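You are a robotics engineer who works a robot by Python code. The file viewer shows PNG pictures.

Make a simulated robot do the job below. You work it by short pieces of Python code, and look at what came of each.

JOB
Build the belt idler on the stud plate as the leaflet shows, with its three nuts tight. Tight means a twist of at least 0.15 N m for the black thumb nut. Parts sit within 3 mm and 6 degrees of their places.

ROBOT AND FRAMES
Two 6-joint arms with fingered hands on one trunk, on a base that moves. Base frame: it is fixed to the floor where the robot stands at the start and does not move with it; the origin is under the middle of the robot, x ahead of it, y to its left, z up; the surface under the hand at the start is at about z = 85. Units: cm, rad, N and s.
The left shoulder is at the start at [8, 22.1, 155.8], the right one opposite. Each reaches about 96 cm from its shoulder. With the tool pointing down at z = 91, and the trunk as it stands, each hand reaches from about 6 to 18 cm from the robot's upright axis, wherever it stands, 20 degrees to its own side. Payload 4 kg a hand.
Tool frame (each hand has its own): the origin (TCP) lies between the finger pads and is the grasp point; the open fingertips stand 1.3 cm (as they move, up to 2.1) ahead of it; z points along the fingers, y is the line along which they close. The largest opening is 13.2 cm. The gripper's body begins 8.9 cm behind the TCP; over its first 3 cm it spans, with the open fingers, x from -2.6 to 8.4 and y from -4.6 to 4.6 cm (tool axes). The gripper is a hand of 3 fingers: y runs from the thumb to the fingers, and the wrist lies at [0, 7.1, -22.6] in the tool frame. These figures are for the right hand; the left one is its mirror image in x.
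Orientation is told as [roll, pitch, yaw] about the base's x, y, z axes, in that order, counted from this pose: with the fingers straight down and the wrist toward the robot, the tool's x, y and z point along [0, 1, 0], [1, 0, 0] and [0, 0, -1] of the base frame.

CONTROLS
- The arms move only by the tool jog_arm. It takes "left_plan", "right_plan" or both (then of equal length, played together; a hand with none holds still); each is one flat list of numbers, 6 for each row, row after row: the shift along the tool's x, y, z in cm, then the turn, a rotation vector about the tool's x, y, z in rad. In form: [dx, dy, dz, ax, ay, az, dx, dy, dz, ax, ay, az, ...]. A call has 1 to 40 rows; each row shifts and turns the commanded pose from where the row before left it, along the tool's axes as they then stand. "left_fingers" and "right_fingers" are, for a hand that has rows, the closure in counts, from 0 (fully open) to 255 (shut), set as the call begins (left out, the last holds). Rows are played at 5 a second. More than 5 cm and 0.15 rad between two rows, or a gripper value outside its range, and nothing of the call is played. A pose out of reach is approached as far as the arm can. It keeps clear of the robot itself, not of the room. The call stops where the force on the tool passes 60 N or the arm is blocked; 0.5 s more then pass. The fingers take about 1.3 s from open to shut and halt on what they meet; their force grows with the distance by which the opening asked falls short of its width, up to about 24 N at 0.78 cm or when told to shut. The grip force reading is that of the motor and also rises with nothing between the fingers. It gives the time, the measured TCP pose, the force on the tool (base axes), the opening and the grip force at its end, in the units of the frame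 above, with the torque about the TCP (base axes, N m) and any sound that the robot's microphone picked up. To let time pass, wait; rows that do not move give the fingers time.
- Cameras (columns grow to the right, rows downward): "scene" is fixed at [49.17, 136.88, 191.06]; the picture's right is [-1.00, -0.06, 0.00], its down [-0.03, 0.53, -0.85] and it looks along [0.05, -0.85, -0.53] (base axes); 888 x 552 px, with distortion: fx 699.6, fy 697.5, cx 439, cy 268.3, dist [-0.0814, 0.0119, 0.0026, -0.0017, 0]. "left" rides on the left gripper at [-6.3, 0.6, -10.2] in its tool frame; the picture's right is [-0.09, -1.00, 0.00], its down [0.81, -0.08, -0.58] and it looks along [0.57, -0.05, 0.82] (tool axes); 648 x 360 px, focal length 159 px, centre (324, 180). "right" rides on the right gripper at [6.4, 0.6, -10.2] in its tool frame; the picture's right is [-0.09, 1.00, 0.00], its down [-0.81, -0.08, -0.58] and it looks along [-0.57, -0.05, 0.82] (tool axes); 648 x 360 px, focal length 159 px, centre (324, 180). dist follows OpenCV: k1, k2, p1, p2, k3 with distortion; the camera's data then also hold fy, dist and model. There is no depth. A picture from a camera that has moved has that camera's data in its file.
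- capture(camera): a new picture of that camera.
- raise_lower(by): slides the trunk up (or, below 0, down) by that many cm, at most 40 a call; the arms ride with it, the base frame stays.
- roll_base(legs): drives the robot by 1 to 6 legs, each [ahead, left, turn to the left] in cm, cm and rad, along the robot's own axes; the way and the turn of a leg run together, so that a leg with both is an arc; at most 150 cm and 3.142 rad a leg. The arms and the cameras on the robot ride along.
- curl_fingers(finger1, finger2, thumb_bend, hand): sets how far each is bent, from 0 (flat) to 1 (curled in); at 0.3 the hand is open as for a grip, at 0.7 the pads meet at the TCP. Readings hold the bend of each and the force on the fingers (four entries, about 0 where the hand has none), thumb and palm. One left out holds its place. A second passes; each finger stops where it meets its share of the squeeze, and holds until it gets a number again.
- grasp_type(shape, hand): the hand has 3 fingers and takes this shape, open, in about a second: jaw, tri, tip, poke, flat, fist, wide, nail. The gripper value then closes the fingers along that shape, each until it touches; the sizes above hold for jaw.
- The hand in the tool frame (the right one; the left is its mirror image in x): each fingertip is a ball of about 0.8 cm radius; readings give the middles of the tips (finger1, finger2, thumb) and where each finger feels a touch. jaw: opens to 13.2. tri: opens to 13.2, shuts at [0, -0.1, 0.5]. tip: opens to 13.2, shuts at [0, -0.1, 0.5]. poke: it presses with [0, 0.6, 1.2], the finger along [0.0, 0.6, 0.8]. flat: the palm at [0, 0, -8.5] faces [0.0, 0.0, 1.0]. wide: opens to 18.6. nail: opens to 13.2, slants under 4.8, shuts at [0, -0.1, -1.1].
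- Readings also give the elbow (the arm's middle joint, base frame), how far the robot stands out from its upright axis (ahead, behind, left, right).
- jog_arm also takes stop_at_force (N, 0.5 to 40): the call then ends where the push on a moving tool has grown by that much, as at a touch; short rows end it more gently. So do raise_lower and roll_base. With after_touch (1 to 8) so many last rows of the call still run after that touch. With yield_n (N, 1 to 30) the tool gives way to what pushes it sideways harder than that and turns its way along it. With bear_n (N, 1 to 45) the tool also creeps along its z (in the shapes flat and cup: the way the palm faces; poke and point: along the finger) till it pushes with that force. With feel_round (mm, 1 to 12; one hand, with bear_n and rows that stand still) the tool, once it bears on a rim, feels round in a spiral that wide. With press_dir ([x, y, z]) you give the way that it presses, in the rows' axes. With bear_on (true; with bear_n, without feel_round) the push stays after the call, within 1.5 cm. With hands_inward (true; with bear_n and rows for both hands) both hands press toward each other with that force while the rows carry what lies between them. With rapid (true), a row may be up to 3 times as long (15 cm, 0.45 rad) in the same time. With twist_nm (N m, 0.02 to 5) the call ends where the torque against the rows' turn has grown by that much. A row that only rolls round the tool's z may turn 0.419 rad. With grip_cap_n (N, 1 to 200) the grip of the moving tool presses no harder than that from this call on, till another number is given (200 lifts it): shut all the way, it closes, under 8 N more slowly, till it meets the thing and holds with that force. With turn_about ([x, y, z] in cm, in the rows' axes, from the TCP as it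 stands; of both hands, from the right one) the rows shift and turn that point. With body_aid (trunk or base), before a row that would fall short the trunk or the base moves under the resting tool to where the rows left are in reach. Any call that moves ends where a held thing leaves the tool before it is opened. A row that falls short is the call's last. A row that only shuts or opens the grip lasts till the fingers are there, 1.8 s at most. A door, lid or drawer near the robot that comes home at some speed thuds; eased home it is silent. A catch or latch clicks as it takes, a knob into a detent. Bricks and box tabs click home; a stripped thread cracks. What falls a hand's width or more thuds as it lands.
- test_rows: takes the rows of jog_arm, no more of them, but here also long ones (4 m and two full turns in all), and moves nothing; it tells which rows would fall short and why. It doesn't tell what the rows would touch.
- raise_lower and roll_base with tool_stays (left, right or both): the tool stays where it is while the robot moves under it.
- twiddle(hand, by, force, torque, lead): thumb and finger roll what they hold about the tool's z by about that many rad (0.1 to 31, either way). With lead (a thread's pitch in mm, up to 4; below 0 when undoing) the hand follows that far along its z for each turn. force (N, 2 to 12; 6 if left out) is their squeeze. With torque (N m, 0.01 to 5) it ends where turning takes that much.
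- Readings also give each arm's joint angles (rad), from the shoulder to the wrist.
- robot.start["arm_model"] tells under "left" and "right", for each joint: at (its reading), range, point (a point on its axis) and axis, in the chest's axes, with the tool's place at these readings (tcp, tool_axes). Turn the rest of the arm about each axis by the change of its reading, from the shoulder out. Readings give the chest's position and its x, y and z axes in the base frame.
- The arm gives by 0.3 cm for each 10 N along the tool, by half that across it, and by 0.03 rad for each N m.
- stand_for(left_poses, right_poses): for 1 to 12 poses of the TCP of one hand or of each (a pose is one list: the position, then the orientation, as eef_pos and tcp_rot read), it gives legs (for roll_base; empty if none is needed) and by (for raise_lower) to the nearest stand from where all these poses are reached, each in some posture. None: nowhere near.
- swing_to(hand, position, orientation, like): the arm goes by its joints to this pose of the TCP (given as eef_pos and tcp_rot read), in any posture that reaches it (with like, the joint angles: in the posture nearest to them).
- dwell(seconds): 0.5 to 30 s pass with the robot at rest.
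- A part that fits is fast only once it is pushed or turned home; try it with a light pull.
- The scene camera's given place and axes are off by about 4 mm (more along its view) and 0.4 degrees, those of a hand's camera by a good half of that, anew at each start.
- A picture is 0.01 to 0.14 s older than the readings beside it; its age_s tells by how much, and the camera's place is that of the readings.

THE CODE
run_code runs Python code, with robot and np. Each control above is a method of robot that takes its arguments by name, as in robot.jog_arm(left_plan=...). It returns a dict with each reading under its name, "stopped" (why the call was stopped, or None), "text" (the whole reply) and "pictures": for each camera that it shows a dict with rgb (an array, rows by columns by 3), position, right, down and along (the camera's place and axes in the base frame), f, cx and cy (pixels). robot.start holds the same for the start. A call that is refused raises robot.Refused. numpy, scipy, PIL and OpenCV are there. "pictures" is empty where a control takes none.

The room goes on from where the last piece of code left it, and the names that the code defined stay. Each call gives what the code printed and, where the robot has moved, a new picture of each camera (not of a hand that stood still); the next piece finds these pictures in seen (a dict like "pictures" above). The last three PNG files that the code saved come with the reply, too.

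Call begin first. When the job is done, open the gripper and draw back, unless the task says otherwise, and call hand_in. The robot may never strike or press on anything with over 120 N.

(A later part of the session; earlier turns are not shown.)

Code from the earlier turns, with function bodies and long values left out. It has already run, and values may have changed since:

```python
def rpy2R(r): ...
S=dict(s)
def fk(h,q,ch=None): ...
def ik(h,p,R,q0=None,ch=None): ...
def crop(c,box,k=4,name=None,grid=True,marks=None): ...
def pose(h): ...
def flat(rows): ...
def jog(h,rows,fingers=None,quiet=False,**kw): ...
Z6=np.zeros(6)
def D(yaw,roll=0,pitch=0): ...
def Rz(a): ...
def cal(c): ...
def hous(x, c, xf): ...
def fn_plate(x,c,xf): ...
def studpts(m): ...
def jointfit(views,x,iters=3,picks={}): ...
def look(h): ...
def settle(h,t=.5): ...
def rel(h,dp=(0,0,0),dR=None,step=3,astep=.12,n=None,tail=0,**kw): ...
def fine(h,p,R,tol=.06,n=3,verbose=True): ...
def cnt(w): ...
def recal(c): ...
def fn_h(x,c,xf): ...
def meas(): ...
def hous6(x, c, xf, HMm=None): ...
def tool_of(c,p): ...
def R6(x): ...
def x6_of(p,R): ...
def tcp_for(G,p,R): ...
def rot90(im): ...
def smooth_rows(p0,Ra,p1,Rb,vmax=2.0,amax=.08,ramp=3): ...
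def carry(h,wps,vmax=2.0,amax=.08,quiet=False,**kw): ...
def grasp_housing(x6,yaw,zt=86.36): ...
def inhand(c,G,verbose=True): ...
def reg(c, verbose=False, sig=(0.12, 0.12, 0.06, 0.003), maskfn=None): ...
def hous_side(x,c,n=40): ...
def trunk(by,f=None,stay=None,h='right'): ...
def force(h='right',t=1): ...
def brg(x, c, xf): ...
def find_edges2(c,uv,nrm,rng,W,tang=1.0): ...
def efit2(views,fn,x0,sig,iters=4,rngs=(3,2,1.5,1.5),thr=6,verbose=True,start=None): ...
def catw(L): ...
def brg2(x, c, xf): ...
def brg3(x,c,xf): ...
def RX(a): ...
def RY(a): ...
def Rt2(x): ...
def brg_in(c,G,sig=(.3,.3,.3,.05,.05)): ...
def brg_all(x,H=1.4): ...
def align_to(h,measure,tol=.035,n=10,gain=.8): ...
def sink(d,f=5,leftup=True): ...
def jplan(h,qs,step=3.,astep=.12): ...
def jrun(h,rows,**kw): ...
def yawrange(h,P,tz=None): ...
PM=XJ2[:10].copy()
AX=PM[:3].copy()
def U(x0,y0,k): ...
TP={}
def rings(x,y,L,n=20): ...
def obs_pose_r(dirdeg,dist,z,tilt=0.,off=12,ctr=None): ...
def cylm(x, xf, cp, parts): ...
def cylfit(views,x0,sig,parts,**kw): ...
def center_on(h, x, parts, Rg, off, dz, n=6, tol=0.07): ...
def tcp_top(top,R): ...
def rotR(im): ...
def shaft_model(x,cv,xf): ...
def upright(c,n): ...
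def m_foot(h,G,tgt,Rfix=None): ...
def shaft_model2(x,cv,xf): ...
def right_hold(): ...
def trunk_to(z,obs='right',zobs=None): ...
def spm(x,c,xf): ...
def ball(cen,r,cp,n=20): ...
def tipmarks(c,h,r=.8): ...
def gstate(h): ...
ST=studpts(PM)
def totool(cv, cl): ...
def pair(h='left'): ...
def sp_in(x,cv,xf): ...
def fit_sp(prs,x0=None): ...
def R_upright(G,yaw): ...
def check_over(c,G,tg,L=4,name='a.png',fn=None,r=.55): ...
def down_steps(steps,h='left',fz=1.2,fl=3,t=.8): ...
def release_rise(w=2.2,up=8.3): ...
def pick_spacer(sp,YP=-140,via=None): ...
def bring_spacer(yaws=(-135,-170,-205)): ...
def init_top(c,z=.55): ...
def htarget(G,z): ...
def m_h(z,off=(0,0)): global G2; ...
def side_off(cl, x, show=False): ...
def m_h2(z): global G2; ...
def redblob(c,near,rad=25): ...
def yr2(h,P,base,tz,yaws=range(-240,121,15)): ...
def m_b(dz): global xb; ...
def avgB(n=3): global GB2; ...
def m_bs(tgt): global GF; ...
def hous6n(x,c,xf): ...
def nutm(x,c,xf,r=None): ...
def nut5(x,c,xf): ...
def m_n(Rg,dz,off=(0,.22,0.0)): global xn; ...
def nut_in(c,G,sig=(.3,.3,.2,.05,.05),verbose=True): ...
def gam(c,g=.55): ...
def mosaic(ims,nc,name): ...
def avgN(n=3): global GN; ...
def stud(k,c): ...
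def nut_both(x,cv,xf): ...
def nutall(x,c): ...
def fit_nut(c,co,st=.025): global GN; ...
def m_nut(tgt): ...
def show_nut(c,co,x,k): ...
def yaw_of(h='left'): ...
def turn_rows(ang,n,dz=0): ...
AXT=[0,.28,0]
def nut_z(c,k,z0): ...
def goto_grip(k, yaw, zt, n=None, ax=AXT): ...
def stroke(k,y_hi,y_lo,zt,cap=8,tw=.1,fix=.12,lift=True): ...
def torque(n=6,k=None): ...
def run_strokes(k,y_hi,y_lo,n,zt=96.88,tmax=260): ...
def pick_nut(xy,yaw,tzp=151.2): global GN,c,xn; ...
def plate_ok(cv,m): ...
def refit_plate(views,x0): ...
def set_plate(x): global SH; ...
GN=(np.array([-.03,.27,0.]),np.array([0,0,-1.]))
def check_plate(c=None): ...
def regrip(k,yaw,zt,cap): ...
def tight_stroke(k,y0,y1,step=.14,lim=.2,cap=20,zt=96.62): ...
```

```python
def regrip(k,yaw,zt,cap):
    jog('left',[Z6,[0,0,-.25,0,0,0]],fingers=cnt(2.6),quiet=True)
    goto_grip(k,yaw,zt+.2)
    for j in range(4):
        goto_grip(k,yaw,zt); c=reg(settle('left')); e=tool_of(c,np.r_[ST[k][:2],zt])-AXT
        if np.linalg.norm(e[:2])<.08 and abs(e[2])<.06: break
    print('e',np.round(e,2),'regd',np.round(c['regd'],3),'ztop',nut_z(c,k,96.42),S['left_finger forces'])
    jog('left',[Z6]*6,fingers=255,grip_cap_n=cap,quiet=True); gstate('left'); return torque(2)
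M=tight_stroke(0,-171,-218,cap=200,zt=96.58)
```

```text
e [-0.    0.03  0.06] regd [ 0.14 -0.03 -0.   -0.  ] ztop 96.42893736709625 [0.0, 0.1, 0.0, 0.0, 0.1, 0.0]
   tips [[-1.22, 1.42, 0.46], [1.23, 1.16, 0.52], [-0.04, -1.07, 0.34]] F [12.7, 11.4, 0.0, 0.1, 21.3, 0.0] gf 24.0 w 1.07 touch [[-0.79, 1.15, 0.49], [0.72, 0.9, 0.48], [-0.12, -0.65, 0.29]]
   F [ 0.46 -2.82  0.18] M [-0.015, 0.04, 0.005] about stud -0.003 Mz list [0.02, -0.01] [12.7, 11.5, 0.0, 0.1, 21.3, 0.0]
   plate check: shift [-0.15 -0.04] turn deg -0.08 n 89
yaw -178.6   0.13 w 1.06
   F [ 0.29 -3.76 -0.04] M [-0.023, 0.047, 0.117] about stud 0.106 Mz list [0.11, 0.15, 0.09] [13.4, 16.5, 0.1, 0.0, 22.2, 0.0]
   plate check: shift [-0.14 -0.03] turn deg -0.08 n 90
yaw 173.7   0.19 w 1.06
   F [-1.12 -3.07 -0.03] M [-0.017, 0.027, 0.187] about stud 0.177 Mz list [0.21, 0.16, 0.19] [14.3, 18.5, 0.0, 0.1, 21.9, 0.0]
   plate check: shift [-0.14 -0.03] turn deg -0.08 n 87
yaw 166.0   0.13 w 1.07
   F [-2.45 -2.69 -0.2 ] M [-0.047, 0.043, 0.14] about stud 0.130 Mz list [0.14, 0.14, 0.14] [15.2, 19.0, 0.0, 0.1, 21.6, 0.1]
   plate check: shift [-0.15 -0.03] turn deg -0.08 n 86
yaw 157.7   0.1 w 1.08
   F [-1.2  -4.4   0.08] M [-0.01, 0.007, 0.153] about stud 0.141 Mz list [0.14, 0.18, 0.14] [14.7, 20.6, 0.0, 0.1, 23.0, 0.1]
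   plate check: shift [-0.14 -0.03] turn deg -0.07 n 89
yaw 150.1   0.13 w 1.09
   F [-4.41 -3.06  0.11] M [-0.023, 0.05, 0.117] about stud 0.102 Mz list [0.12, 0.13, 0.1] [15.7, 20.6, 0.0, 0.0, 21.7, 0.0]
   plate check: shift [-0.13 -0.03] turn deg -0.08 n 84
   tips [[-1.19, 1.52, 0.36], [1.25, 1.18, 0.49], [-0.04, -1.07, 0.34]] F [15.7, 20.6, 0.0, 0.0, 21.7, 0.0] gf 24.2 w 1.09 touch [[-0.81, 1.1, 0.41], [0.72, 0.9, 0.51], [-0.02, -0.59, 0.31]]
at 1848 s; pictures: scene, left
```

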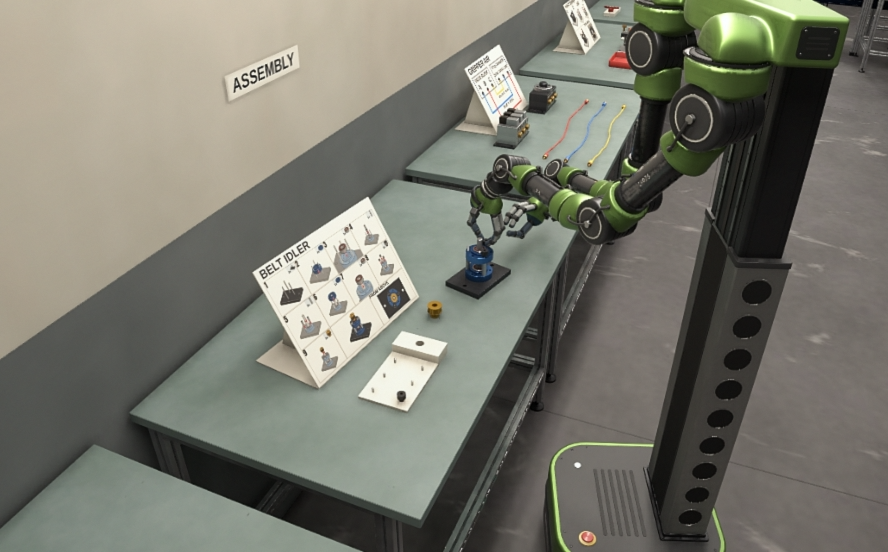

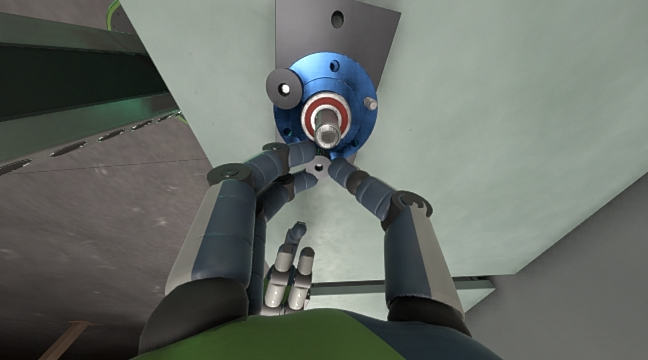

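```python
regrip(0,-171,96.58,200)
def knurl_crop(c): return crop(gam(c,.55),(308,144,336,162),12,grid=False)
seq=[]
c=look('left'); seq.append((yaw_of(),0,c))
for i in range(12):
    r=jog('left',turn_rows(.04,1)+[Z6],turn_about=AXT,quiet=True); m0=r['left_moment'][2]; M=torque(2); c=look('left'); seq.append((yaw_of(),M,c))
    print('  yaw %.1f m0 %.2f'%(yaw_of(),m0),S['left_gripper_width'])
    if M>.22: break
from PIL import ImageDraw
ims=[]
for y,M,c in seq:
    im=knurl_crop(c); ImageDraw.Draw(im).text((4,4),'%.1f  %.3f'%(y,M),fill=(255,255,0)); ims.append(im)
mosaic(ims,4,'a.png'); check_plate(look('right'))
```

```text
e [-0.08 -0.02 -0.04] regd [-0.03 -0.02  0.06  0.  ] ztop 96.41615783125964 [0.0, 0.0, 0.0, 0.0, 0.1, 0.0]
   tips [[-1.16, 1.46, 0.51], [1.13, 0.99, 0.42], [0.01, -0.99, 0.24]] F [12.5, 9.0, 0.1, 0.0, 22.1, 0.0] gf 23.9 w 0.98 touch [[-0.9, 1.12, 0.46], [0.65, 0.75, 0.6], [-0.1, -0.59, 0.33]]
   F [ 3.27 -0.96 -0.1 ] M [0.015, 0.02, -0.01] about stud -0.013 Mz list [0.0, -0.02] [12.3, 9.1, 0.0, 0.0, 22.2, 0.0]
   F [ 3.5  -1.23  0.03] M [0.01, 0.015, 0.055] about stud 0.052 Mz list [0.04, 0.07] [12.7, 10.5, 0.1, 0.1, 22.2, 0.0]
  yaw -172.7 m0 0.06 0.97
   F [ 0.54 -0.34  0.24] M [0.005, 0.01, 0.12] about stud 0.119 Mz list [0.14, 0.1] [14.2, 12.5, 0.0, 0.1, 20.5, 0.1]
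  yaw -175.3 m0 0.11 0.98
   F [2.39 0.   0.12] M [-0.01, -0.02, 0.125] about stud 0.126 Mz list [0.14, 0.11] [13.4, 12.4, 0.0, 0.0, 21.4, 0.0]
  yaw -177.5 m0 0.11 0.98
   F [ 0.34 -0.61 -0.08] M [-0.01, -0.015, 0.16] about stud 0.158 Mz list [0.16, 0.16] [14.8, 14.6, 0.1, 0.1, 20.0, 0.1]
  yaw -179.7 m0 0.17 1.0
   F [-0.01 -2.6  -0.34] M [-0.02, 0.005, 0.08] about stud 0.073 Mz list [0.1, 0.06] [13.5, 13.5, 0.0, 0.0, 19.9, 0.0]
  yaw 177.9 m0 0.13 0.97
   F [-1.14 -0.8  -0.18] M [0.005, 0.015, 0.07] about stud 0.067 Mz list [0.06, 0.08] [13.7, 12.6, 0.0, 0.0, 18.4, 0.0]
  yaw 175.6 m0 0.05 0.92
   F [-2.45 -2.22 -0.23] M [-0.04, 0.0, 0.11] about stud 0.102 Mz list [0.15, 0.07] [14.7, 14.7, 0.0, 0.0, 18.3, 0.0]
  yaw 173.3 m0 0.11 0.91
   F [-3.32 -2.54 -0.05] M [-0.05, 0.0, 0.155] about stud 0.145 Mz list [0.15, 0.16] [15.8, 16.2, 0.0, 0.0, 18.5, 0.0]
  yaw 171.1 m0 0.14 0.91
   F [-2.79 -0.64  0.15] M [-0.045, -0.005, 0.16] about stud 0.156 Mz list [0.15, 0.17] [15.9, 16.1, 0.0, 0.0, 18.8, 0.1]
  yaw 168.7 m0 0.14 0.98
   F [-3.5  -0.43 -0.08] M [-0.075, 0.005, 0.135] about stud 0.130 Mz list [0.12, 0.15] [16.0, 16.9, 0.0, 0.0, 18.1, 0.1]
  yaw 166.6 m0 0.20 0.98
   F [-3.58 -1.61 -2.3 ] M [-0.075, -0.01, 0.17] about stud 0.162 Mz list [0.18, 0.16] [16.2, 19.6, 0.0, 0.0, 16.9, 0.0]
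  yaw 164.4 m0 0.17 0.98
   F [-2.93 -1.32 -2.16] M [-0.045, -0.02, 0.12] about stud 0.113 Mz list [0.14, 0.1] [17.8, 19.3, 0.0, 0.0, 17.1, 0.1]
  yaw 161.7 m0 0.12 0.89
   plate check: shift [-0.14 -0.03] turn deg -0.10 n 89
at 1879 s; pictures: scene, left, a.png
```

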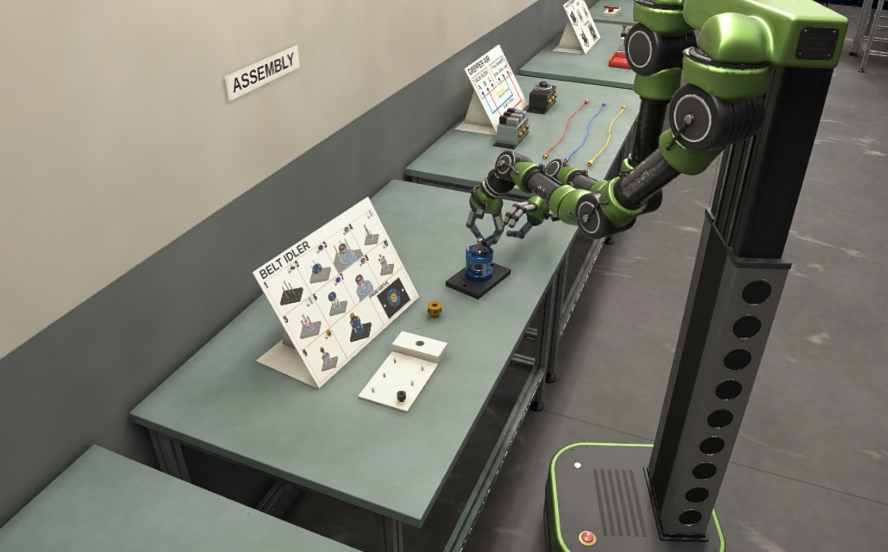

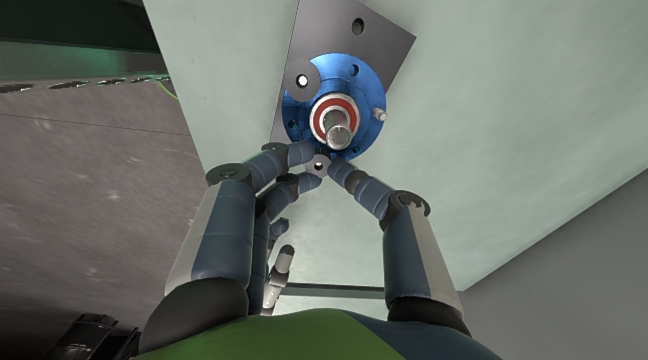

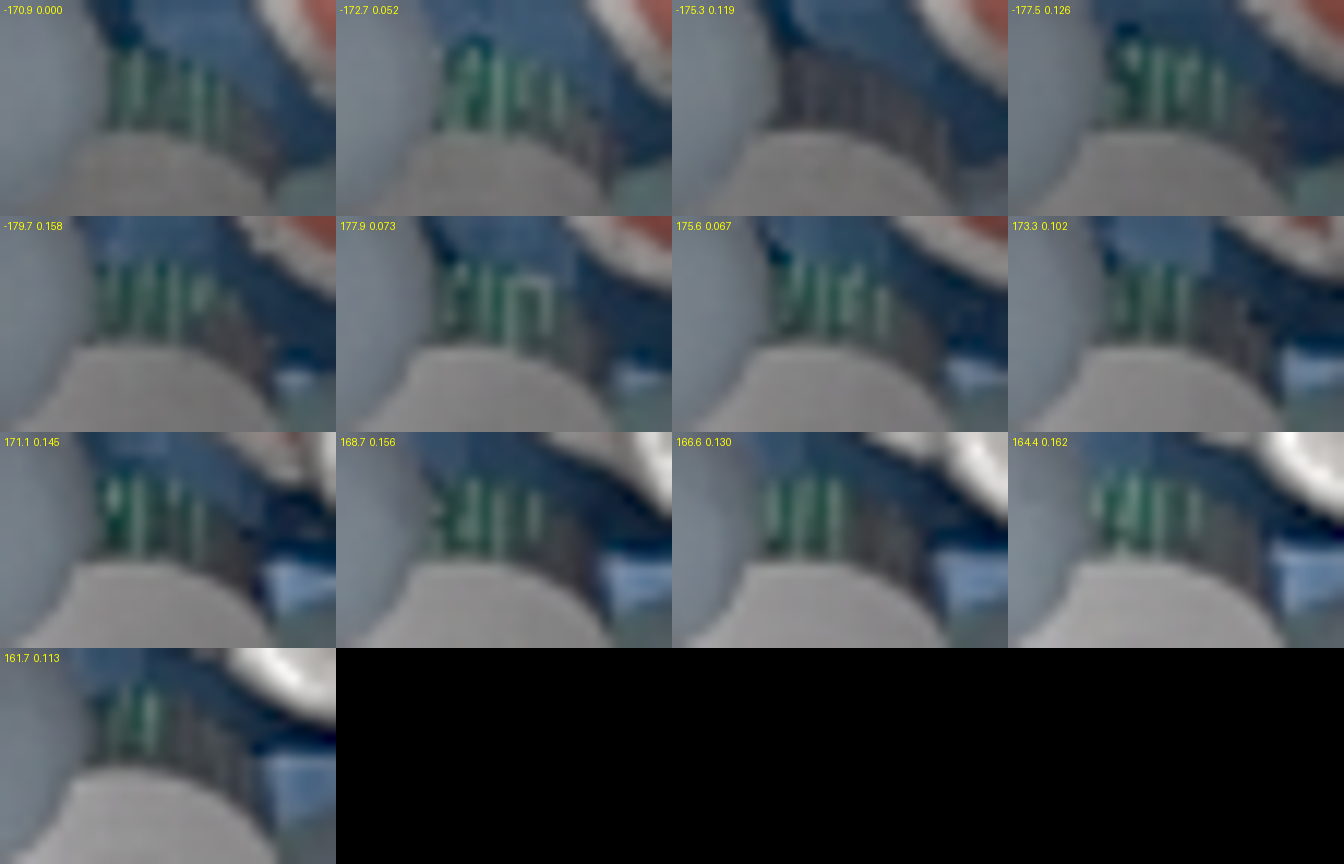

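```python
def tstroke(k,y0,y1,step=.1,lim=.225,cap=200,zt=96.58,nr=3):
    import io,contextlib
    regrip(k,y0,zt,cap)
    with contextlib.redirect_stdout(io.StringIO()): x0=check_plate(look('right'))
    n=int(round(np.radians(y0-y1)/step)); step=np.radians(y0-y1)/n; best=0
    for i in range(n):
        r=jog('left',turn_rows(step,2)+[Z6],turn_about=AXT,quiet=True); m0=r['left_moment'][2]
        with contextlib.redirect_stdout(io.StringIO()):
            M=torque(nr); x=check_plate(look('right')) if M>.1 else x0
        best=max(best,M)
        print('  yaw %.1f m0 %.2f M %.3f'%(yaw_of(),m0,M),'F',S['left_mean force'],'w',S['left_gripper_width'],S['left_finger forces'],'plate %.2f'%np.degrees(x[3]-x0[3]),r['stopped'] or '',r.get('heard') or '')
        if abs(x[3]-x0[3])>.006: print('PLATE TURNS'); break
        if M>lim or S['left_gripper_width']<.7: break
    return best
M=tstroke(0,-171,-216); print(M)
if M<.22: M=tstroke(0,-171,-216); print(M)
```

```text
e [ 0.03  0.03 -0.03] regd [0.04 0.   0.03 0.  ] ztop 96.41569214730664 [0.1, 0.0, 0.1, 0.1, 0.0, 0.0]
   tips [[-1.19, 1.19, 0.46], [1.11, 1.07, 0.36], [-0.04, -1.05, 0.3]] F [11.7, 11.2, 0.0, 0.0, 20.7, 0.0] gf 24.1 w 0.94 touch [[-0.73, 0.99, 0.47], [0.79, 1.0, 0.64], [-0.05, -0.57, 0.36]]
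   F [ 2.34  0.74 -0.08] M [-0.015, 0.03, 0.055] about stud 0.057 Mz list [0.03, 0.08] [11.4, 11.2, 0.2, 0.1, 21.3, 0.0]
  yaw -176.6 m0 0.06 M 0.065 F [4.33, -2.42, -3.52] w 0.9 [12.4, 13.8, 0.0, 0.0, 21.4, 0.1] plate 0.00  
  yaw 178.1 m0 0.12 M 0.127 F [2.33, -2.45, -2.99] w 0.87 [12.8, 14.8, 0.1, 0.0, 19.8, 0.0] plate -0.08  
  yaw 172.3 m0 0.18 M 0.186 F [2.43, -3.38, -3.28] w 0.84 [14.8, 16.8, 0.2, 0.0, 21.2, 0.0] plate -0.06  
  yaw 166.7 m0 0.21 M 0.164 F [1.67, -3.92, -5.13] w 0.88 [16.4, 20.5, 0.1, 0.1, 21.4, 0.0] plate -0.65  
PLATE TURNS
0.18616446623918567
e [-0.04  0.02 -0.05] regd [-0.02  0.03 -0.03 -0.01] ztop 96.39952650949752 [0.0, 0.1, 0.0, 0.0, 0.1, 0.0]
   tips [[-1.16, 1.15, 0.37], [1.22, 0.8, 0.43], [-0.04, -0.8, 0.35]] F [12.4, 8.7, 0.1, 0.0, 20.5, 0.0] gf 24.1 w 0.64 touch [[-0.91, 1.03, 0.47], [0.66, 0.91, 1.07], [-0.06, -0.53, 0.3]]
   F [ 2.58 -0.98  0.11] M [-0.03, 0.035, 0.005] about stud 0.002 Mz list [0.01, 0.0] [13.1, 9.4, 0.1, 0.1, 21.4, 0.0]
  yaw -176.4 m0 0.09 M 0.114 F [3.61, -1.77, -0.33] w 0.57 [14.8, 16.3, 0.0, 0.0, 21.4, 0.1] plate 0.00  
0.11351393538736188
at 1911 s; pictures: scene, left
```

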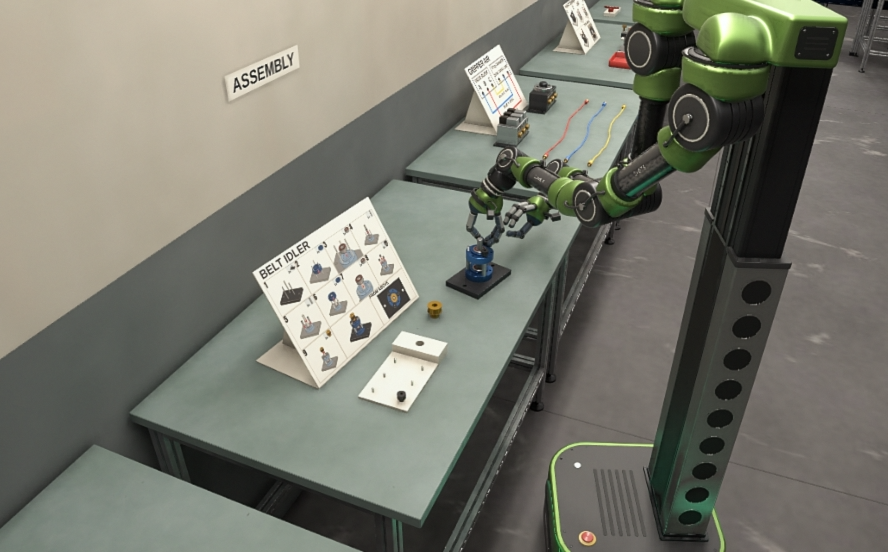

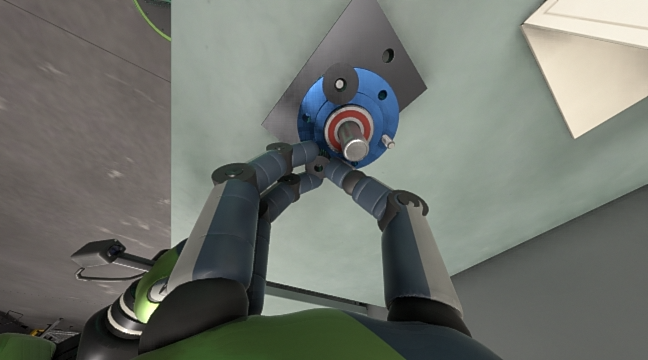

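```python
jog('left',[Z6,Z6,[0,0,-.6,0,0,0]],fingers=cnt(2.6),quiet=True)
cl=settle('left'); cr_=look('right'); xp=refit_plate([cl],PM[:4]); xq=refit_plate([cr_],PM[:4]); print(xp,xq); set_plate(xp)
def press_pt(a=6.8,b=4.2): return AX+Rz(PM[3])@np.array([a,b,0])
PP=press_pt(); print(PP,S['right_joint angles'],S['chest position'])
def Rpress(yaw,tilt,roll): return rpy2R([0,-np.pi/2+np.radians(tilt),np.radians(yaw)])@Rz(np.radians(roll))
for roll in (-90,-45,0,45,90):
  for tilt in (35,50,60):
    out=[]
    for yaw in (30,50,70,90,110):
        R=Rpress(yaw,tilt,roll); best=None
        for q0 in (S['right_joint angles'],[.5,.2,0,1.5,-.5,-1.3,-2.3]):
            q,e,m=ik('right',PP+[0,0,1.5],R,q0)
            if e<.05 and m>.1 and (best is None or m>best[1]): best=(q,m)
        if best is not None: out.append('%d(%.2f %s)'%(yaw,best[1],np.round(best[0][4:],1)))
    print(roll,tilt,'x up %.2f'%Rpress(0,tilt,roll)[2,0],out)
```

```text
fit [47.314, -25.818, 86.56, -2.182] 
 sd [0.007, 0.006, 0.015, 0.001] n 72 / 77 cost 21.0
fit [47.109, -25.961, 86.5, -2.184] 
 sd [0.017, 0.016, 0.016, 0.001] n 82 / 86 cost 18.0
[ 47.31 -25.82  86.56  -2.18] [ 47.11 -25.96  86.5   -2.18]
plate [ 47.31 -25.82  86.54  -2.18] turned deg -6.71 moved [-0.28  0.24  0.  ]
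[ 46.85 -33.8   86.54] [1.084, -0.08, 0.0, 1.522, 0.712, -1.698, -1.901] [0.16, -0.31, 151.57]
-90 35 x up -0.82 []
-90 50 x up -0.64 ['30(0.55 [ 0.2 -0.5 -2.5])']
-90 60 x up -0.50 ['30(0.77 [-0.1 -0.6 -2.2])']
-45 35 x up -0.58 ['30(0.90 [ 0.2 -0.8 -1.7])', '50(0.73 [ 0.4 -1.  -2.3])', '70(0.35 [ 0.6 -1.1 -2.6])']
-45 50 x up -0.45 ['30(0.84 [-0.2 -1.1 -1.5])', '50(0.91 [ 0.1 -1.  -2. ])', '70(0.52 [ 0.3 -1.1 -2.5])', '90(0.15 [ 0.4 -1.2 -2.8])']
-45 60 x up -0.35 ['30(0.78 [-0.3 -1.2 -1.5])', '50(0.88 [-0.2 -1.1 -1.9])', '70(0.64 [ 0.  -1.1 -2.4])', '90(0.23 [ 0.2 -1.1 -2.8])']
0 35 x up 0.00 ['30(0.64 [ 0.2 -1.4 -1.2])', '50(0.55 [ 0.3 -1.5 -1.5])', '70(0.49 [ 0.2 -1.5 -1.9])', '90(0.47 [ 0.2 -1.5 -2.2])', '110(0.48 [ 0.2 -1.5 -2.5])']
0 50 x up 0.00 ['30(0.44 [-0.  -1.6 -1. ])', '50(0.45 [-0.  -1.6 -1.4])', '70(0.46 [-0.  -1.5 -1.7])', '90(0.48 [-0.  -1.5 -2.1])', '110(0.51 [-0.  -1.5 -2.4])']
0 60 x up 0.00 ['30(0.30 [-0.1 -1.7 -0.9])', '50(0.37 [-0.2 -1.6 -1.3])', '70(0.43 [-0.2 -1.6 -1.6])', '90(0.50 [-0.2 -1.5 -2. ])', '110(0.56 [-0.1 -1.4 -2.3])']
45 35 x up 0.58 ['30(0.26 [ 0.5 -1.7 -0.7])', '50(0.14 [ 0.4 -1.9 -1. ])', '70(0.11 [ 0.2 -1.9 -1.3])', '90(0.16 [ 0.1 -1.8 -1.6])', '110(0.27 [-0.1 -1.6 -1.8])']
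45 50 x up 0.45 ['30(0.14 [ 0.4 -1.9 -0.4])', '90(0.10 [-0.1 -1.9 -1.4])', '110(0.18 [-0.2 -1.8 -1.7])']
45 60 x up 0.35 ['110(0.18 [-0.3 -1.8 -1.6])']
90 35 x up 0.82 ['30(0.12 [ 0.9 -1.9 -0.1])']
90 50 x up 0.64 []
90 60 x up 0.50 []
at 1914 s; pictures: scene, left
```

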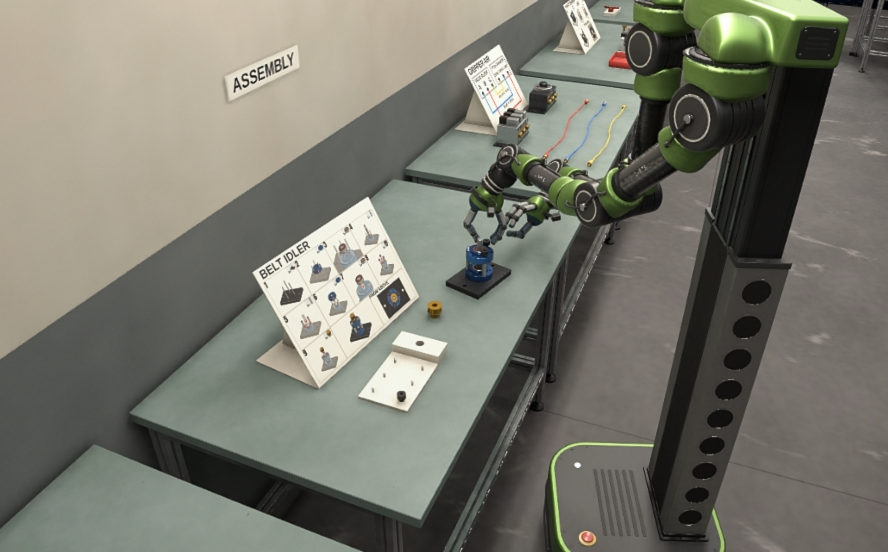

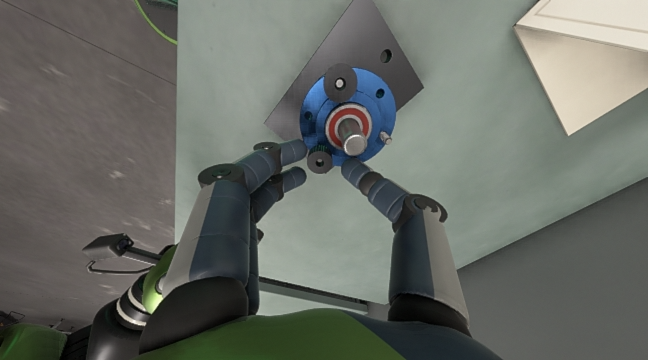

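```python
p,R=pose('left')
carry('left',[(p+[0,0,4.5],None),([48,-4,106],D(-160))],vmax=2,quiet=True)
pq,Rq=obs_pose_r(243,24,101,.12,12); carry('right',[(pq,Rq)],vmax=1.5,quiet=True)
q0=np.array(S['left_joint angles']); qP,e,m=ik('left',np.array([50,8,106.]),D(100),[0,.4,0,1.2,.6,-1.3,2]); print(q0,qP,e,m)
qm=(q0+qP)/2; print(qm,fk('left',qm))
rowsL,pts=jplan('left',[qm,qP]); print(len(rowsL))
for p,R in pts[::3]: print(np.round(p,1),np.round(R[:,2],2),'cam',np.round(p+R@[-7.5,.6,-10.2],1))
print(robot.test_rows(left_plan=flat(rowsL[:40]))['text'][:200])
```

```text
[-0.7   0.21  0.    1.85 -0.59 -1.65 -2.27] [-0.17  0.16  0.    1.92  0.67 -1.76  2.15] 1.4869408062266558e-14 0.24865437470176155
[-0.43  0.19  0.    1.88  0.04 -1.71 -0.06] (array([ 60.59,  -4.22, 111.53]), array([[ 0.49,  0.43,  0.76],
       [ 0.87, -0.23, -0.43],
       [-0.01,  0.88, -0.48]]))
42
[ 48.3  -5.  105.6] [ 0.01 -0.09 -1.  ] cam [ 44.6   2.4 115.2]
[ 49.5  -7.3 105.8] [ 0.06 -0.31 -0.95] cam [ 43.8   1.  113.5]
[ 51.3  -9.  106.7] [ 0.15 -0.49 -0.86] cam [ 43.4  -1.  112.6]
[ 53.4  -9.8 108. ] [ 0.28 -0.6  -0.75] cam [ 43.7  -3.  112.5]
[ 55.8  -9.5 109.3] [ 0.43 -0.64 -0.63] cam [ 44.6  -4.9 113.1]
[ 58.1  -8.2 110.4] [ 0.58 -0.61 -0.54] cam [ 46.2  -6.2 114.3]
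[ 60.   -6.1 111.1] [ 0.7  -0.52 -0.49] cam [ 48.2  -6.7 115.7]
[ 61.4  -3.4 111.2] [ 0.79 -0.38 -0.48] cam [ 50.7  -6.4 117.2]
[ 62.   -0.4 110.6] [ 0.82 -0.23 -0.53] cam [ 53.1  -5.2 118.4]
[ 61.6   2.5 109.6] [ 0.79 -0.08 -0.61] cam [ 55.4  -3.1 119.1]
[ 60.4   5.  108.3] [ 0.7   0.03 -0.72] cam [ 57.3  -0.5 119.3]
[ 58.3   6.8 107. ] [ 0.55  0.1  -0.83] cam [ 58.5   2.4 118.9]
[ 55.6   7.9 106. ] [ 0.36  0.11 -0.93] cam [ 58.9   5.4 118. ]
[ 52.5   8.1 105.5] [ 0.15  0.06 -0.99] cam [ 58.4   8.2 116.7]
every row is in reach
left fingertips at the last pose, as now bent (base frame): [[53.8, 10.5, 105.2], [51.5, 10.5, 104.9], [52.7, 6.2, 105.0]]
at 1921 s; pictures: scene, right, left
```

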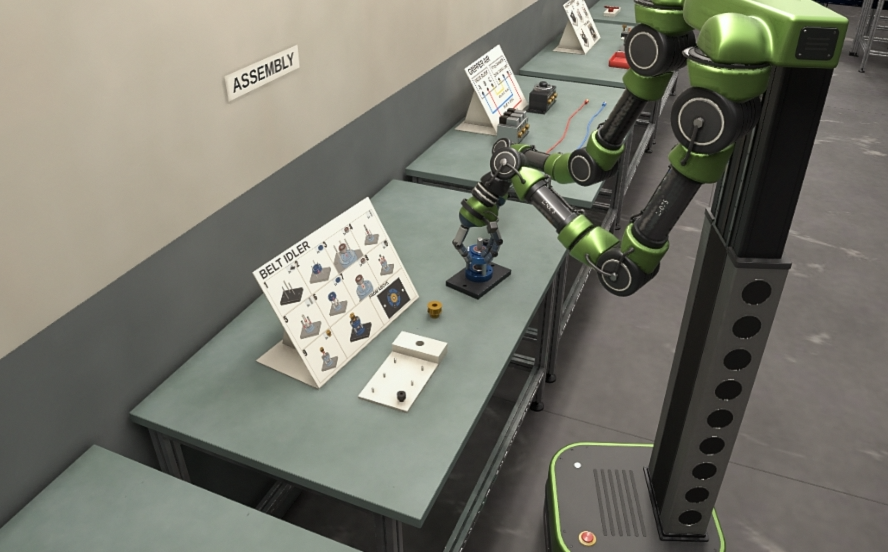

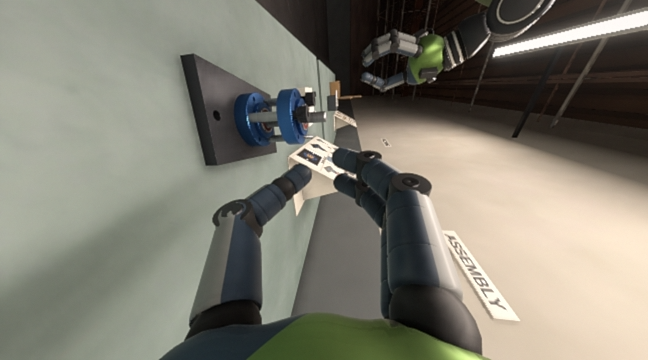

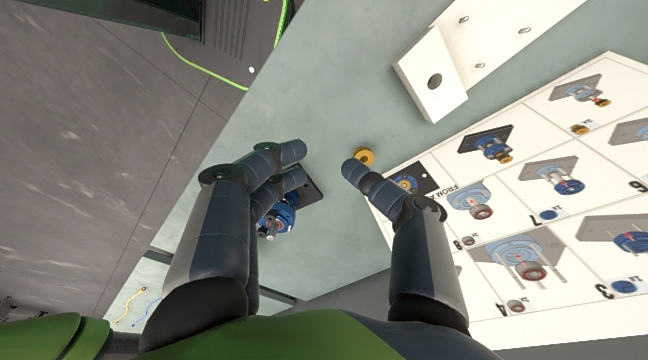

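```python
jrun('left',rowsL); print(S['left_joint angles']); print(yawrange('left',[63.78,24.48,87.8],149.5))
pick_nut(TP['n3'],105,tzp=150.5)
```

```text
left t 1929.8 pos [ 52.68   8.47 105.46] rot [-0.153, -0.059, 1.593] F [-0.7, 0.5, 0.4] M [-0.02, -0.04, 0.01] w 2.56 gf 0.0 stop None
left t 1930.7 pos [ 50.44   8.11 105.82] rot [-0.005, -0.001, 1.749] F [0.0, 0.3, -0.2] M [0.0, -0.02, 0.0] w 2.56 gf 0.1 stop None
[-0.161, 0.157, 0.0, 1.922, 0.661, -1.751, 2.143]
-240(0.74+) -225(0.88+) -210(0.66+) -195(0.32+) -165(0.19-) -150(0.55-) -135(0.86-) -120(0.79-) -105(0.65-) -90(0.51-) -75(0.41-) -60(0.35-) 60(0.33+) 75(0.38+) 90(0.47+) 105(0.60+) 120(0.74+)
left t 1934.8 pos [63.95 24.55 92.93] rot [0.004, 0.002, 1.829] F [0.4, -0.6, 0.4] M [0.01, -0.02, -0.01] w 2.56 gf 0.0 stop None
fit [63.868, 24.244, 87.814, 0.0, -0.0] 
 sd [0.011, 0.007, 0.019, 0.002, 0.002] n 54 / 54 cost 5.8
   nut [63.86 24.24 87.81] tp [63.91 24.32 90.74]
  err [ 0.02 -0.32 -1.33] [0.004, 0.004, -0.003]
   nut [63.77 24.41 87.8 ] tp [63.66 24.12 89.26]
  err [0.18 0.05 0.14] [-0.006, -0.005, -0.003]
   nut [63.73 24.45 87.81] tp [63.89 24.13 89.48]
  err [-0.1   0.08 -0.07] [0.002, 0.003, 0.006]
   nut [63.67 24.38 87.81] tp [63.84 24.1  89.4 ]
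  err [-0.1   0.04  0.02] [0.001, 0.003, -0.004]
   nut [63.77 24.53 87.82] tp [63.87 24.28 89.5 ]
  err [-0.03  0.01 -0.08] [0.001, 0.002, -0.004]
  down 0.60 z 88.88 F [-0.16  0.03  0.1 ] [0.0, 0.0, 0.0, 0.0, 0.1, 0.0]  []
  down 1.10 z 88.31 F [ 0.07  0.1  -0.09] [0.1, 0.0, 0.0, 0.0, 0.1, 0.0]  []
  down 1.55 z 87.88 F [-0.21 -0.07 -0.07] [0.1, 0.0, 0.0, 0.0, 0.0, 0.0]  []
   nut [63.76 24.41 87.82] tp [63.83 24.17 87.87]
  err [-0.01 -0.   -0.05] [0.002, 0.003, -0.003]
[0.01 0.25 0.05] [ 45.09 -39.16  96.69]
left t 1950.7 pos [63.79 24.16 87.85] rot [-0.002, 0.003, 1.836] F [0.5, 0.3, 0.2] M [-0.02, 0.02, 0.01] w 1.27 gf 7.8 stop None
   tips [[-1.18, 1.25, 0.52], [1.24, 1.37, 0.53], [-0.01, -1.35, 0.32]] F [3.3, 3.5, 0.1, 0.1, 5.7, 0.0] gf 7.8 w 1.27 touch [[-0.66, 0.88, 0.57], [0.78, 0.89, 0.55], [0.16, -0.78, 0.38]]
left t 1951.5 pos [63.86 24.18 88.15] rot [-0.002, 0.003, 1.836] F [0.5, 0.0, -0.2] M [0.02, 0.02, 0.0] w 1.26 gf 7.7 stop None
   meanF [0.29, 1.23, -0.41] M [0.0, 0.02, -0.04] fingers [3.6, 3.6, 0.0, 0.0, 5.7, 0.1] w 1.26
nut in hand [ 0.01  0.2  -0.13] [0.047, -0.006, -0.999] [3.6, 3.6, 0.0, 0.0, 5.7, 0.1] 1.26
left t 1953.1 pos [63.91 24.21 88.75] rot [-0.001, 0.003, 1.836] F [-0.7, 1.2, -0.7] M [0.01, 0.02, 0.0] w 1.27 gf 8.1 stop None
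   meanF [-0.21, 1.01, -0.93] M [0.03, 0.04, -0.04] fingers [3.4, 4.2, 0.0, 0.0, 6.0, 0.0] w 1.27
nut in hand [ 0.03  0.18 -0.09] [0.012, -0.009, -1.0] [3.4, 4.2, 0.0, 0.0, 6.0, 0.0] 1.27
left t 1955.6 pos [63.88 24.12 90.76] rot [-0.002, 0.003, 1.836] F [-0.3, -1.0, 0.1] M [0.02, 0.01, 0.0] w 1.27 gf 7.9 stop None
   meanF [-0.39, -0.03, -0.28] M [-0.04, 0.0, 0.0] fingers [3.2, 4.0, 0.0, 0.0, 6.6, 0.0] w 1.27
nut in hand [ 0.05  0.17 -0.08] [-0.02, 0.012, -1.0] [3.2, 4.0, 0.0, 0.0, 6.6, 0.0] 1.27
at 1956 s; pictures: scene, right, left, a.png
```

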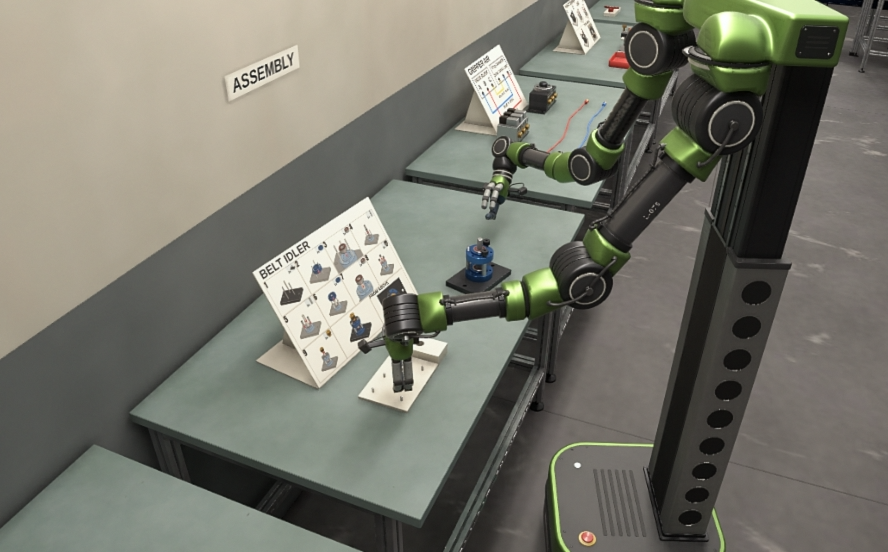

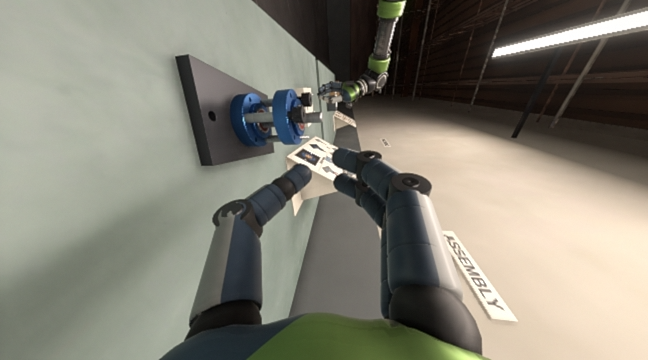

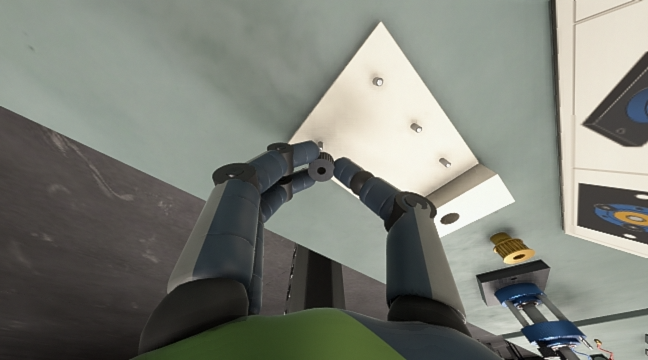

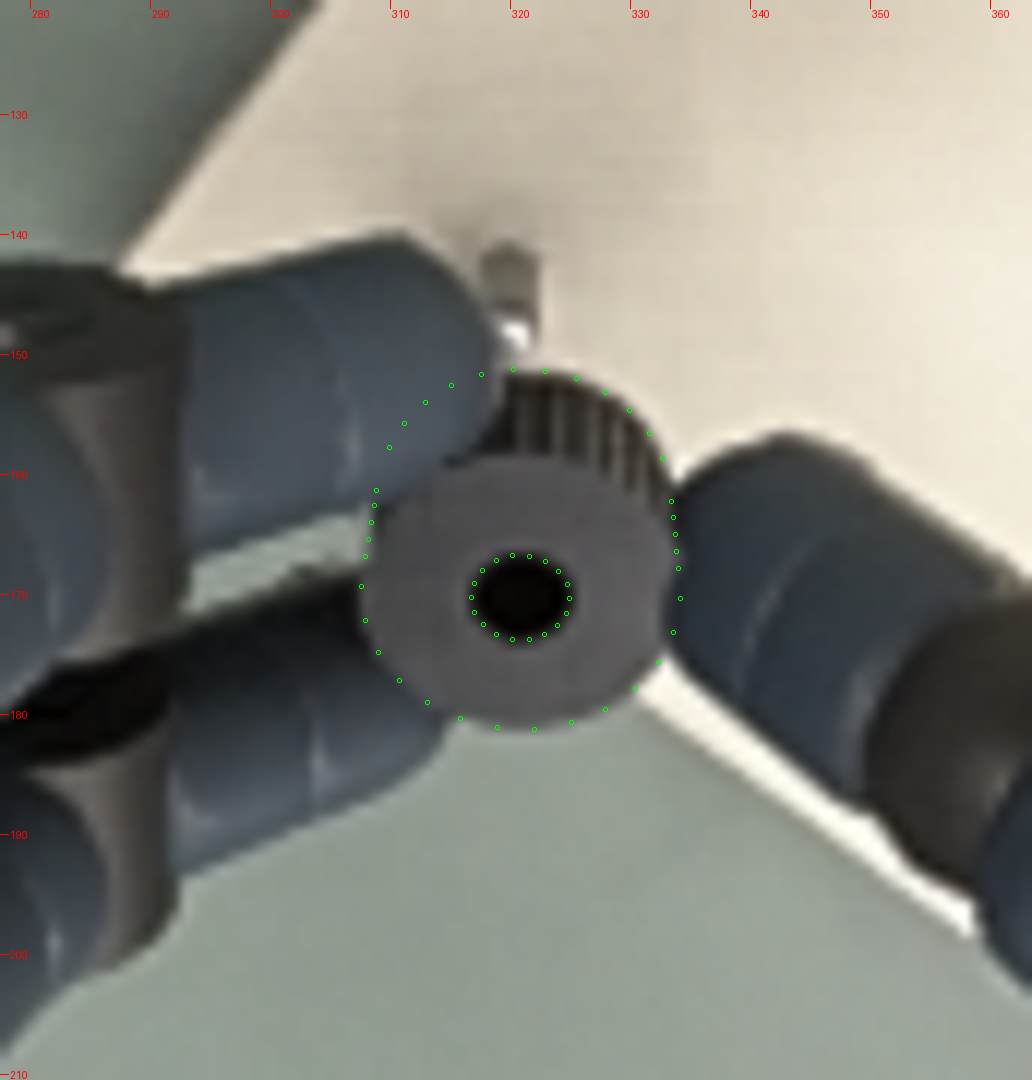

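```python
tg=np.array(ST[1]); Rg=D(90)
carry('left',[([58,20,95],None),([50,-10,101.5],D(95))],vmax=1.2,quiet=True); c=settle('left'); GN,x=nut_in(c,GN)
print(S['chest position'],yawrange('left',[tg[0],tg[1],96.8],151.3))
carry('left',[(tg+[0,0,5.6]-Rg@np.array(AXT),Rg)],vmax=1.0,quiet=True)
GN=(np.array([.06,.18,-0.02]),np.array([0,0,-1.])); GF0=(GN[0]+[0,0,2.0],GN[1])
c=align_to('left',m_foot('left',GF0,tg+[0,0,3],Rfix=Rg),tol=.1,n=3); check_plate()
c=align_to('left',m_foot('left',GF0,tg+[0,0,.75],Rfix=Rg),tol=.08,n=3)
e,_,(c,co,x)=m_nut(tg)(); print(c['regd'],co['regd'],c['ok'].sum(),co['ok'].sum()); show_nut(c,co,x,1)
```

```text
nut in hand [ 0.06  0.22 -0.09] [-0.008, 0.034, -0.999] [3.4, 4.5, 0.0, 0.1, 6.9, 0.0] 1.33
[0.34, -0.22, 151.69] -240(0.14+) -210(0.30-) -195(0.63-) -180(0.84-) -165(0.72-) -150(0.57-) 45(0.40+) 60(0.66+) 75(0.77+) 90(0.79+) 105(0.48+) 120(0.14+)
  err [-0.05  0.04 -0.68] [-0.003, -0.003, -0.009]
  err [ 0.09  0.01 -0.01] [0.0, 0.0, 0.0]
   plate check: shift [-0.04 -0.09] turn deg -0.62 n 76
  err [ 0.09  0.01 -2.27] [0.0, 0.0, 0.0]
  err [0.05 0.08 0.02] [0.0, 0.0, 0.0]
  err [ 0.07 -0.03 -0.03] [0.0, 0.0, 0.0]
   foot [-0.17  0.07  0.81] tilt [-0.01  0.01] GN [ 0.03  0.16 -0.06] [3.6, 4.2, 0.1, 0.0, 6.5, 0.1]
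[-0.05 -0.1  -0.04 -0.01] [-0.02 -0.1  -0.12 -0.  ] 85 79
at 1975 s; pictures: scene, left, a.png
```

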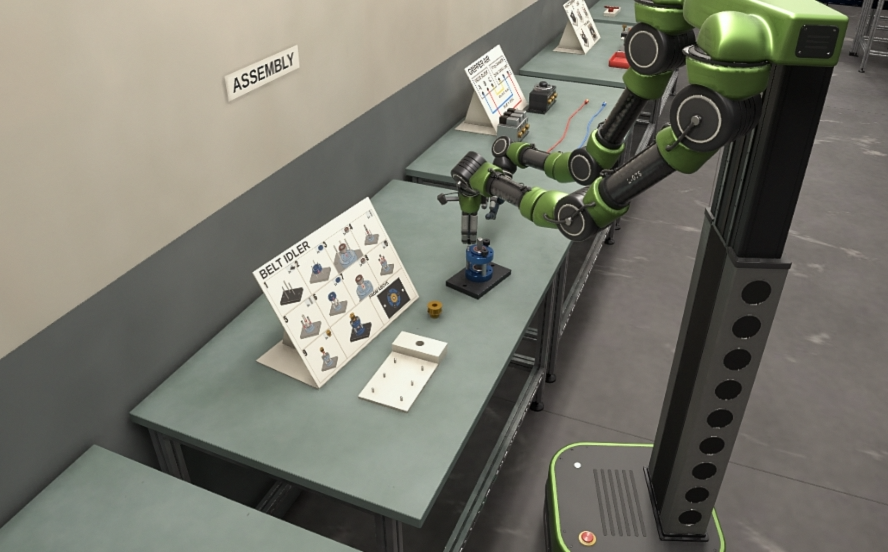

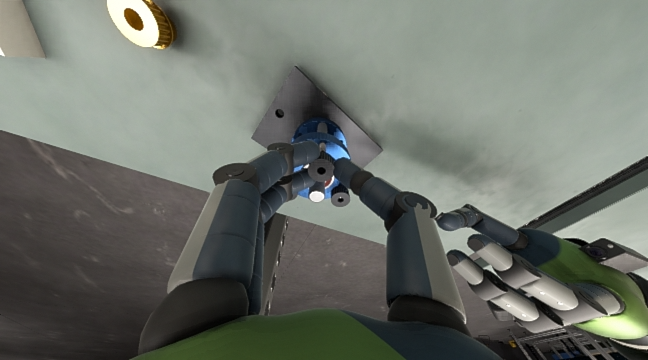

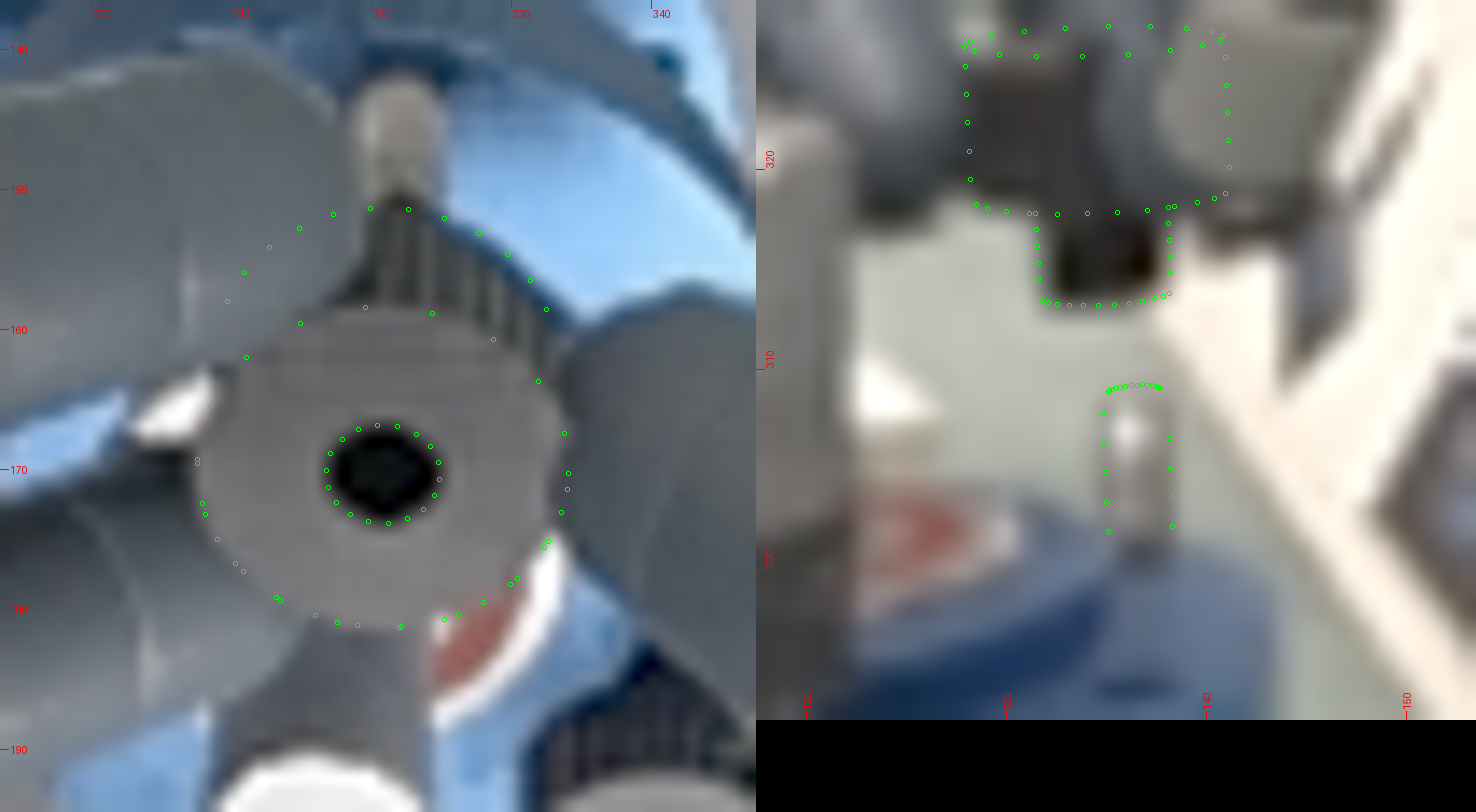

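```python
c,co,x=align_to('left',m_nut(tg+[0,0,.5]),tol=.04,n=12)
e=x[:3]-2*Rt2(x)[:,2]-tg; show_nut(c,co,x,1)
if np.linalg.norm(e[:2])<.06:
    ok=down_steps([.3,.15,.15,.15,.2,.2,.1,.1,.1,.1,.1],'left',fz=.6,fl=1.6)
    e,_,(c,co,x)=m_nut(tg)(); gstate('left'); show_nut(c,co,x,1)
```

```text
foot [-0.16  0.07  0.8 ] tilt [0.03 0.05] GN [ 0.05  0.16 -0.04] [3.6, 4.2, 0.0, 0.0, 6.5, 0.0]
  err [ 0.16 -0.07 -0.3 ] 
   foot [ 0.11 -0.02  0.53] tilt [0.   0.03] GN [ 0.06  0.17 -0.01] [3.5, 4.2, 0.0, 0.1, 6.5, 0.0]
  err [-0.11  0.02 -0.03] 
   foot [0.04 0.11 0.4 ] tilt [0.04 0.05] GN [ 0.08  0.17 -0.04] [3.5, 4.2, 0.1, 0.0, 6.5, 0.0]
  err [-0.04 -0.11  0.1 ] 
   foot [ 0.03 -0.06  0.48] tilt [-0.01  0.01] GN [ 0.06  0.18 -0.05] [3.6, 4.2, 0.0, 0.0, 6.6, 0.0]
  err [-0.03  0.06  0.02] 
   foot [0.03 0.05 0.57] tilt [0.01 0.03] GN [ 0.09  0.19 -0.02] [3.5, 4.2, 0.1, 0.1, 6.6, 0.1]
  err [-0.03 -0.05 -0.07] 
   foot [-0.02  0.02  0.44] tilt [0.03 0.05] GN [ 0.09  0.18 -0.01] [3.5, 4.1, 0.0, 0.0, 6.5, 0.0]
  err [ 0.02 -0.02  0.06] 
  down 0.30 z 97.97 F [ 0.23 -0.1  -0.3 ] [3.6, 4.0, 0.0, 0.0, 6.5, 0.1]  []
  down 0.45 z 97.91 F [ 0.02 -0.12 -0.42] [3.5, 4.2, 0.0, 0.1, 6.6, 0.0]  []
  down 0.60 z 97.62 F [-0.45 -0.22 -0.12] [3.4, 4.1, 0.1, 0.0, 6.5, 0.0]  []
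  down 0.75 z 97.52 F [-0.31  0.06 -0.41] [3.5, 4.4, 0.0, 0.1, 6.5, 0.0]  []
  down 0.95 z 97.40 F [ 0.22  0.25 -0.22] [3.5, 4.1, 0.0, 0.1, 6.5, 0.0]  []
  down 1.15 z 97.11 F [0.03 0.01 0.04] [3.4, 4.2, 0.0, 0.0, 6.6, 0.0]  []
  down 1.25 z 97.08 F [ 0.11  0.2  -0.22] [3.7, 4.2, 0.0, 0.1, 6.4, 0.0]  []
  down 1.35 z 96.91 F [ 0.94  0.48 -1.25] [3.9, 4.1, 0.1, 0.0, 6.0, 0.0]  []
  down 1.45 z 96.91 F [ 0.73  0.2  -1.5 ] [4.0, 4.1, 0.0, 0.0, 6.0, 0.1]  []
  down 1.55 z 96.86 F [2.2  1.05 0.91] [4.9, 4.0, 0.0, 0.0, 5.9, 0.0]  []
   foot [ 0.   -0.01 -0.93] tilt [0.02 0.06] GN [0.07 0.18 0.02] [4.8, 4.0, 0.0, 0.0, 5.9, 0.1]
   tips [[-1.21, 1.29, 0.57], [1.26, 1.28, 0.5], [-0.03, -1.4, 0.35]] F [4.8, 4.0, 0.0, 0.0, 5.9, 0.1] gf 7.8 w 1.29 touch [[-0.67, 0.96, 0.47], [0.85, 0.9, 0.48], [0.18, -0.9, 0.3]]
at 1998 s; pictures: scene, right, left, a.png
```

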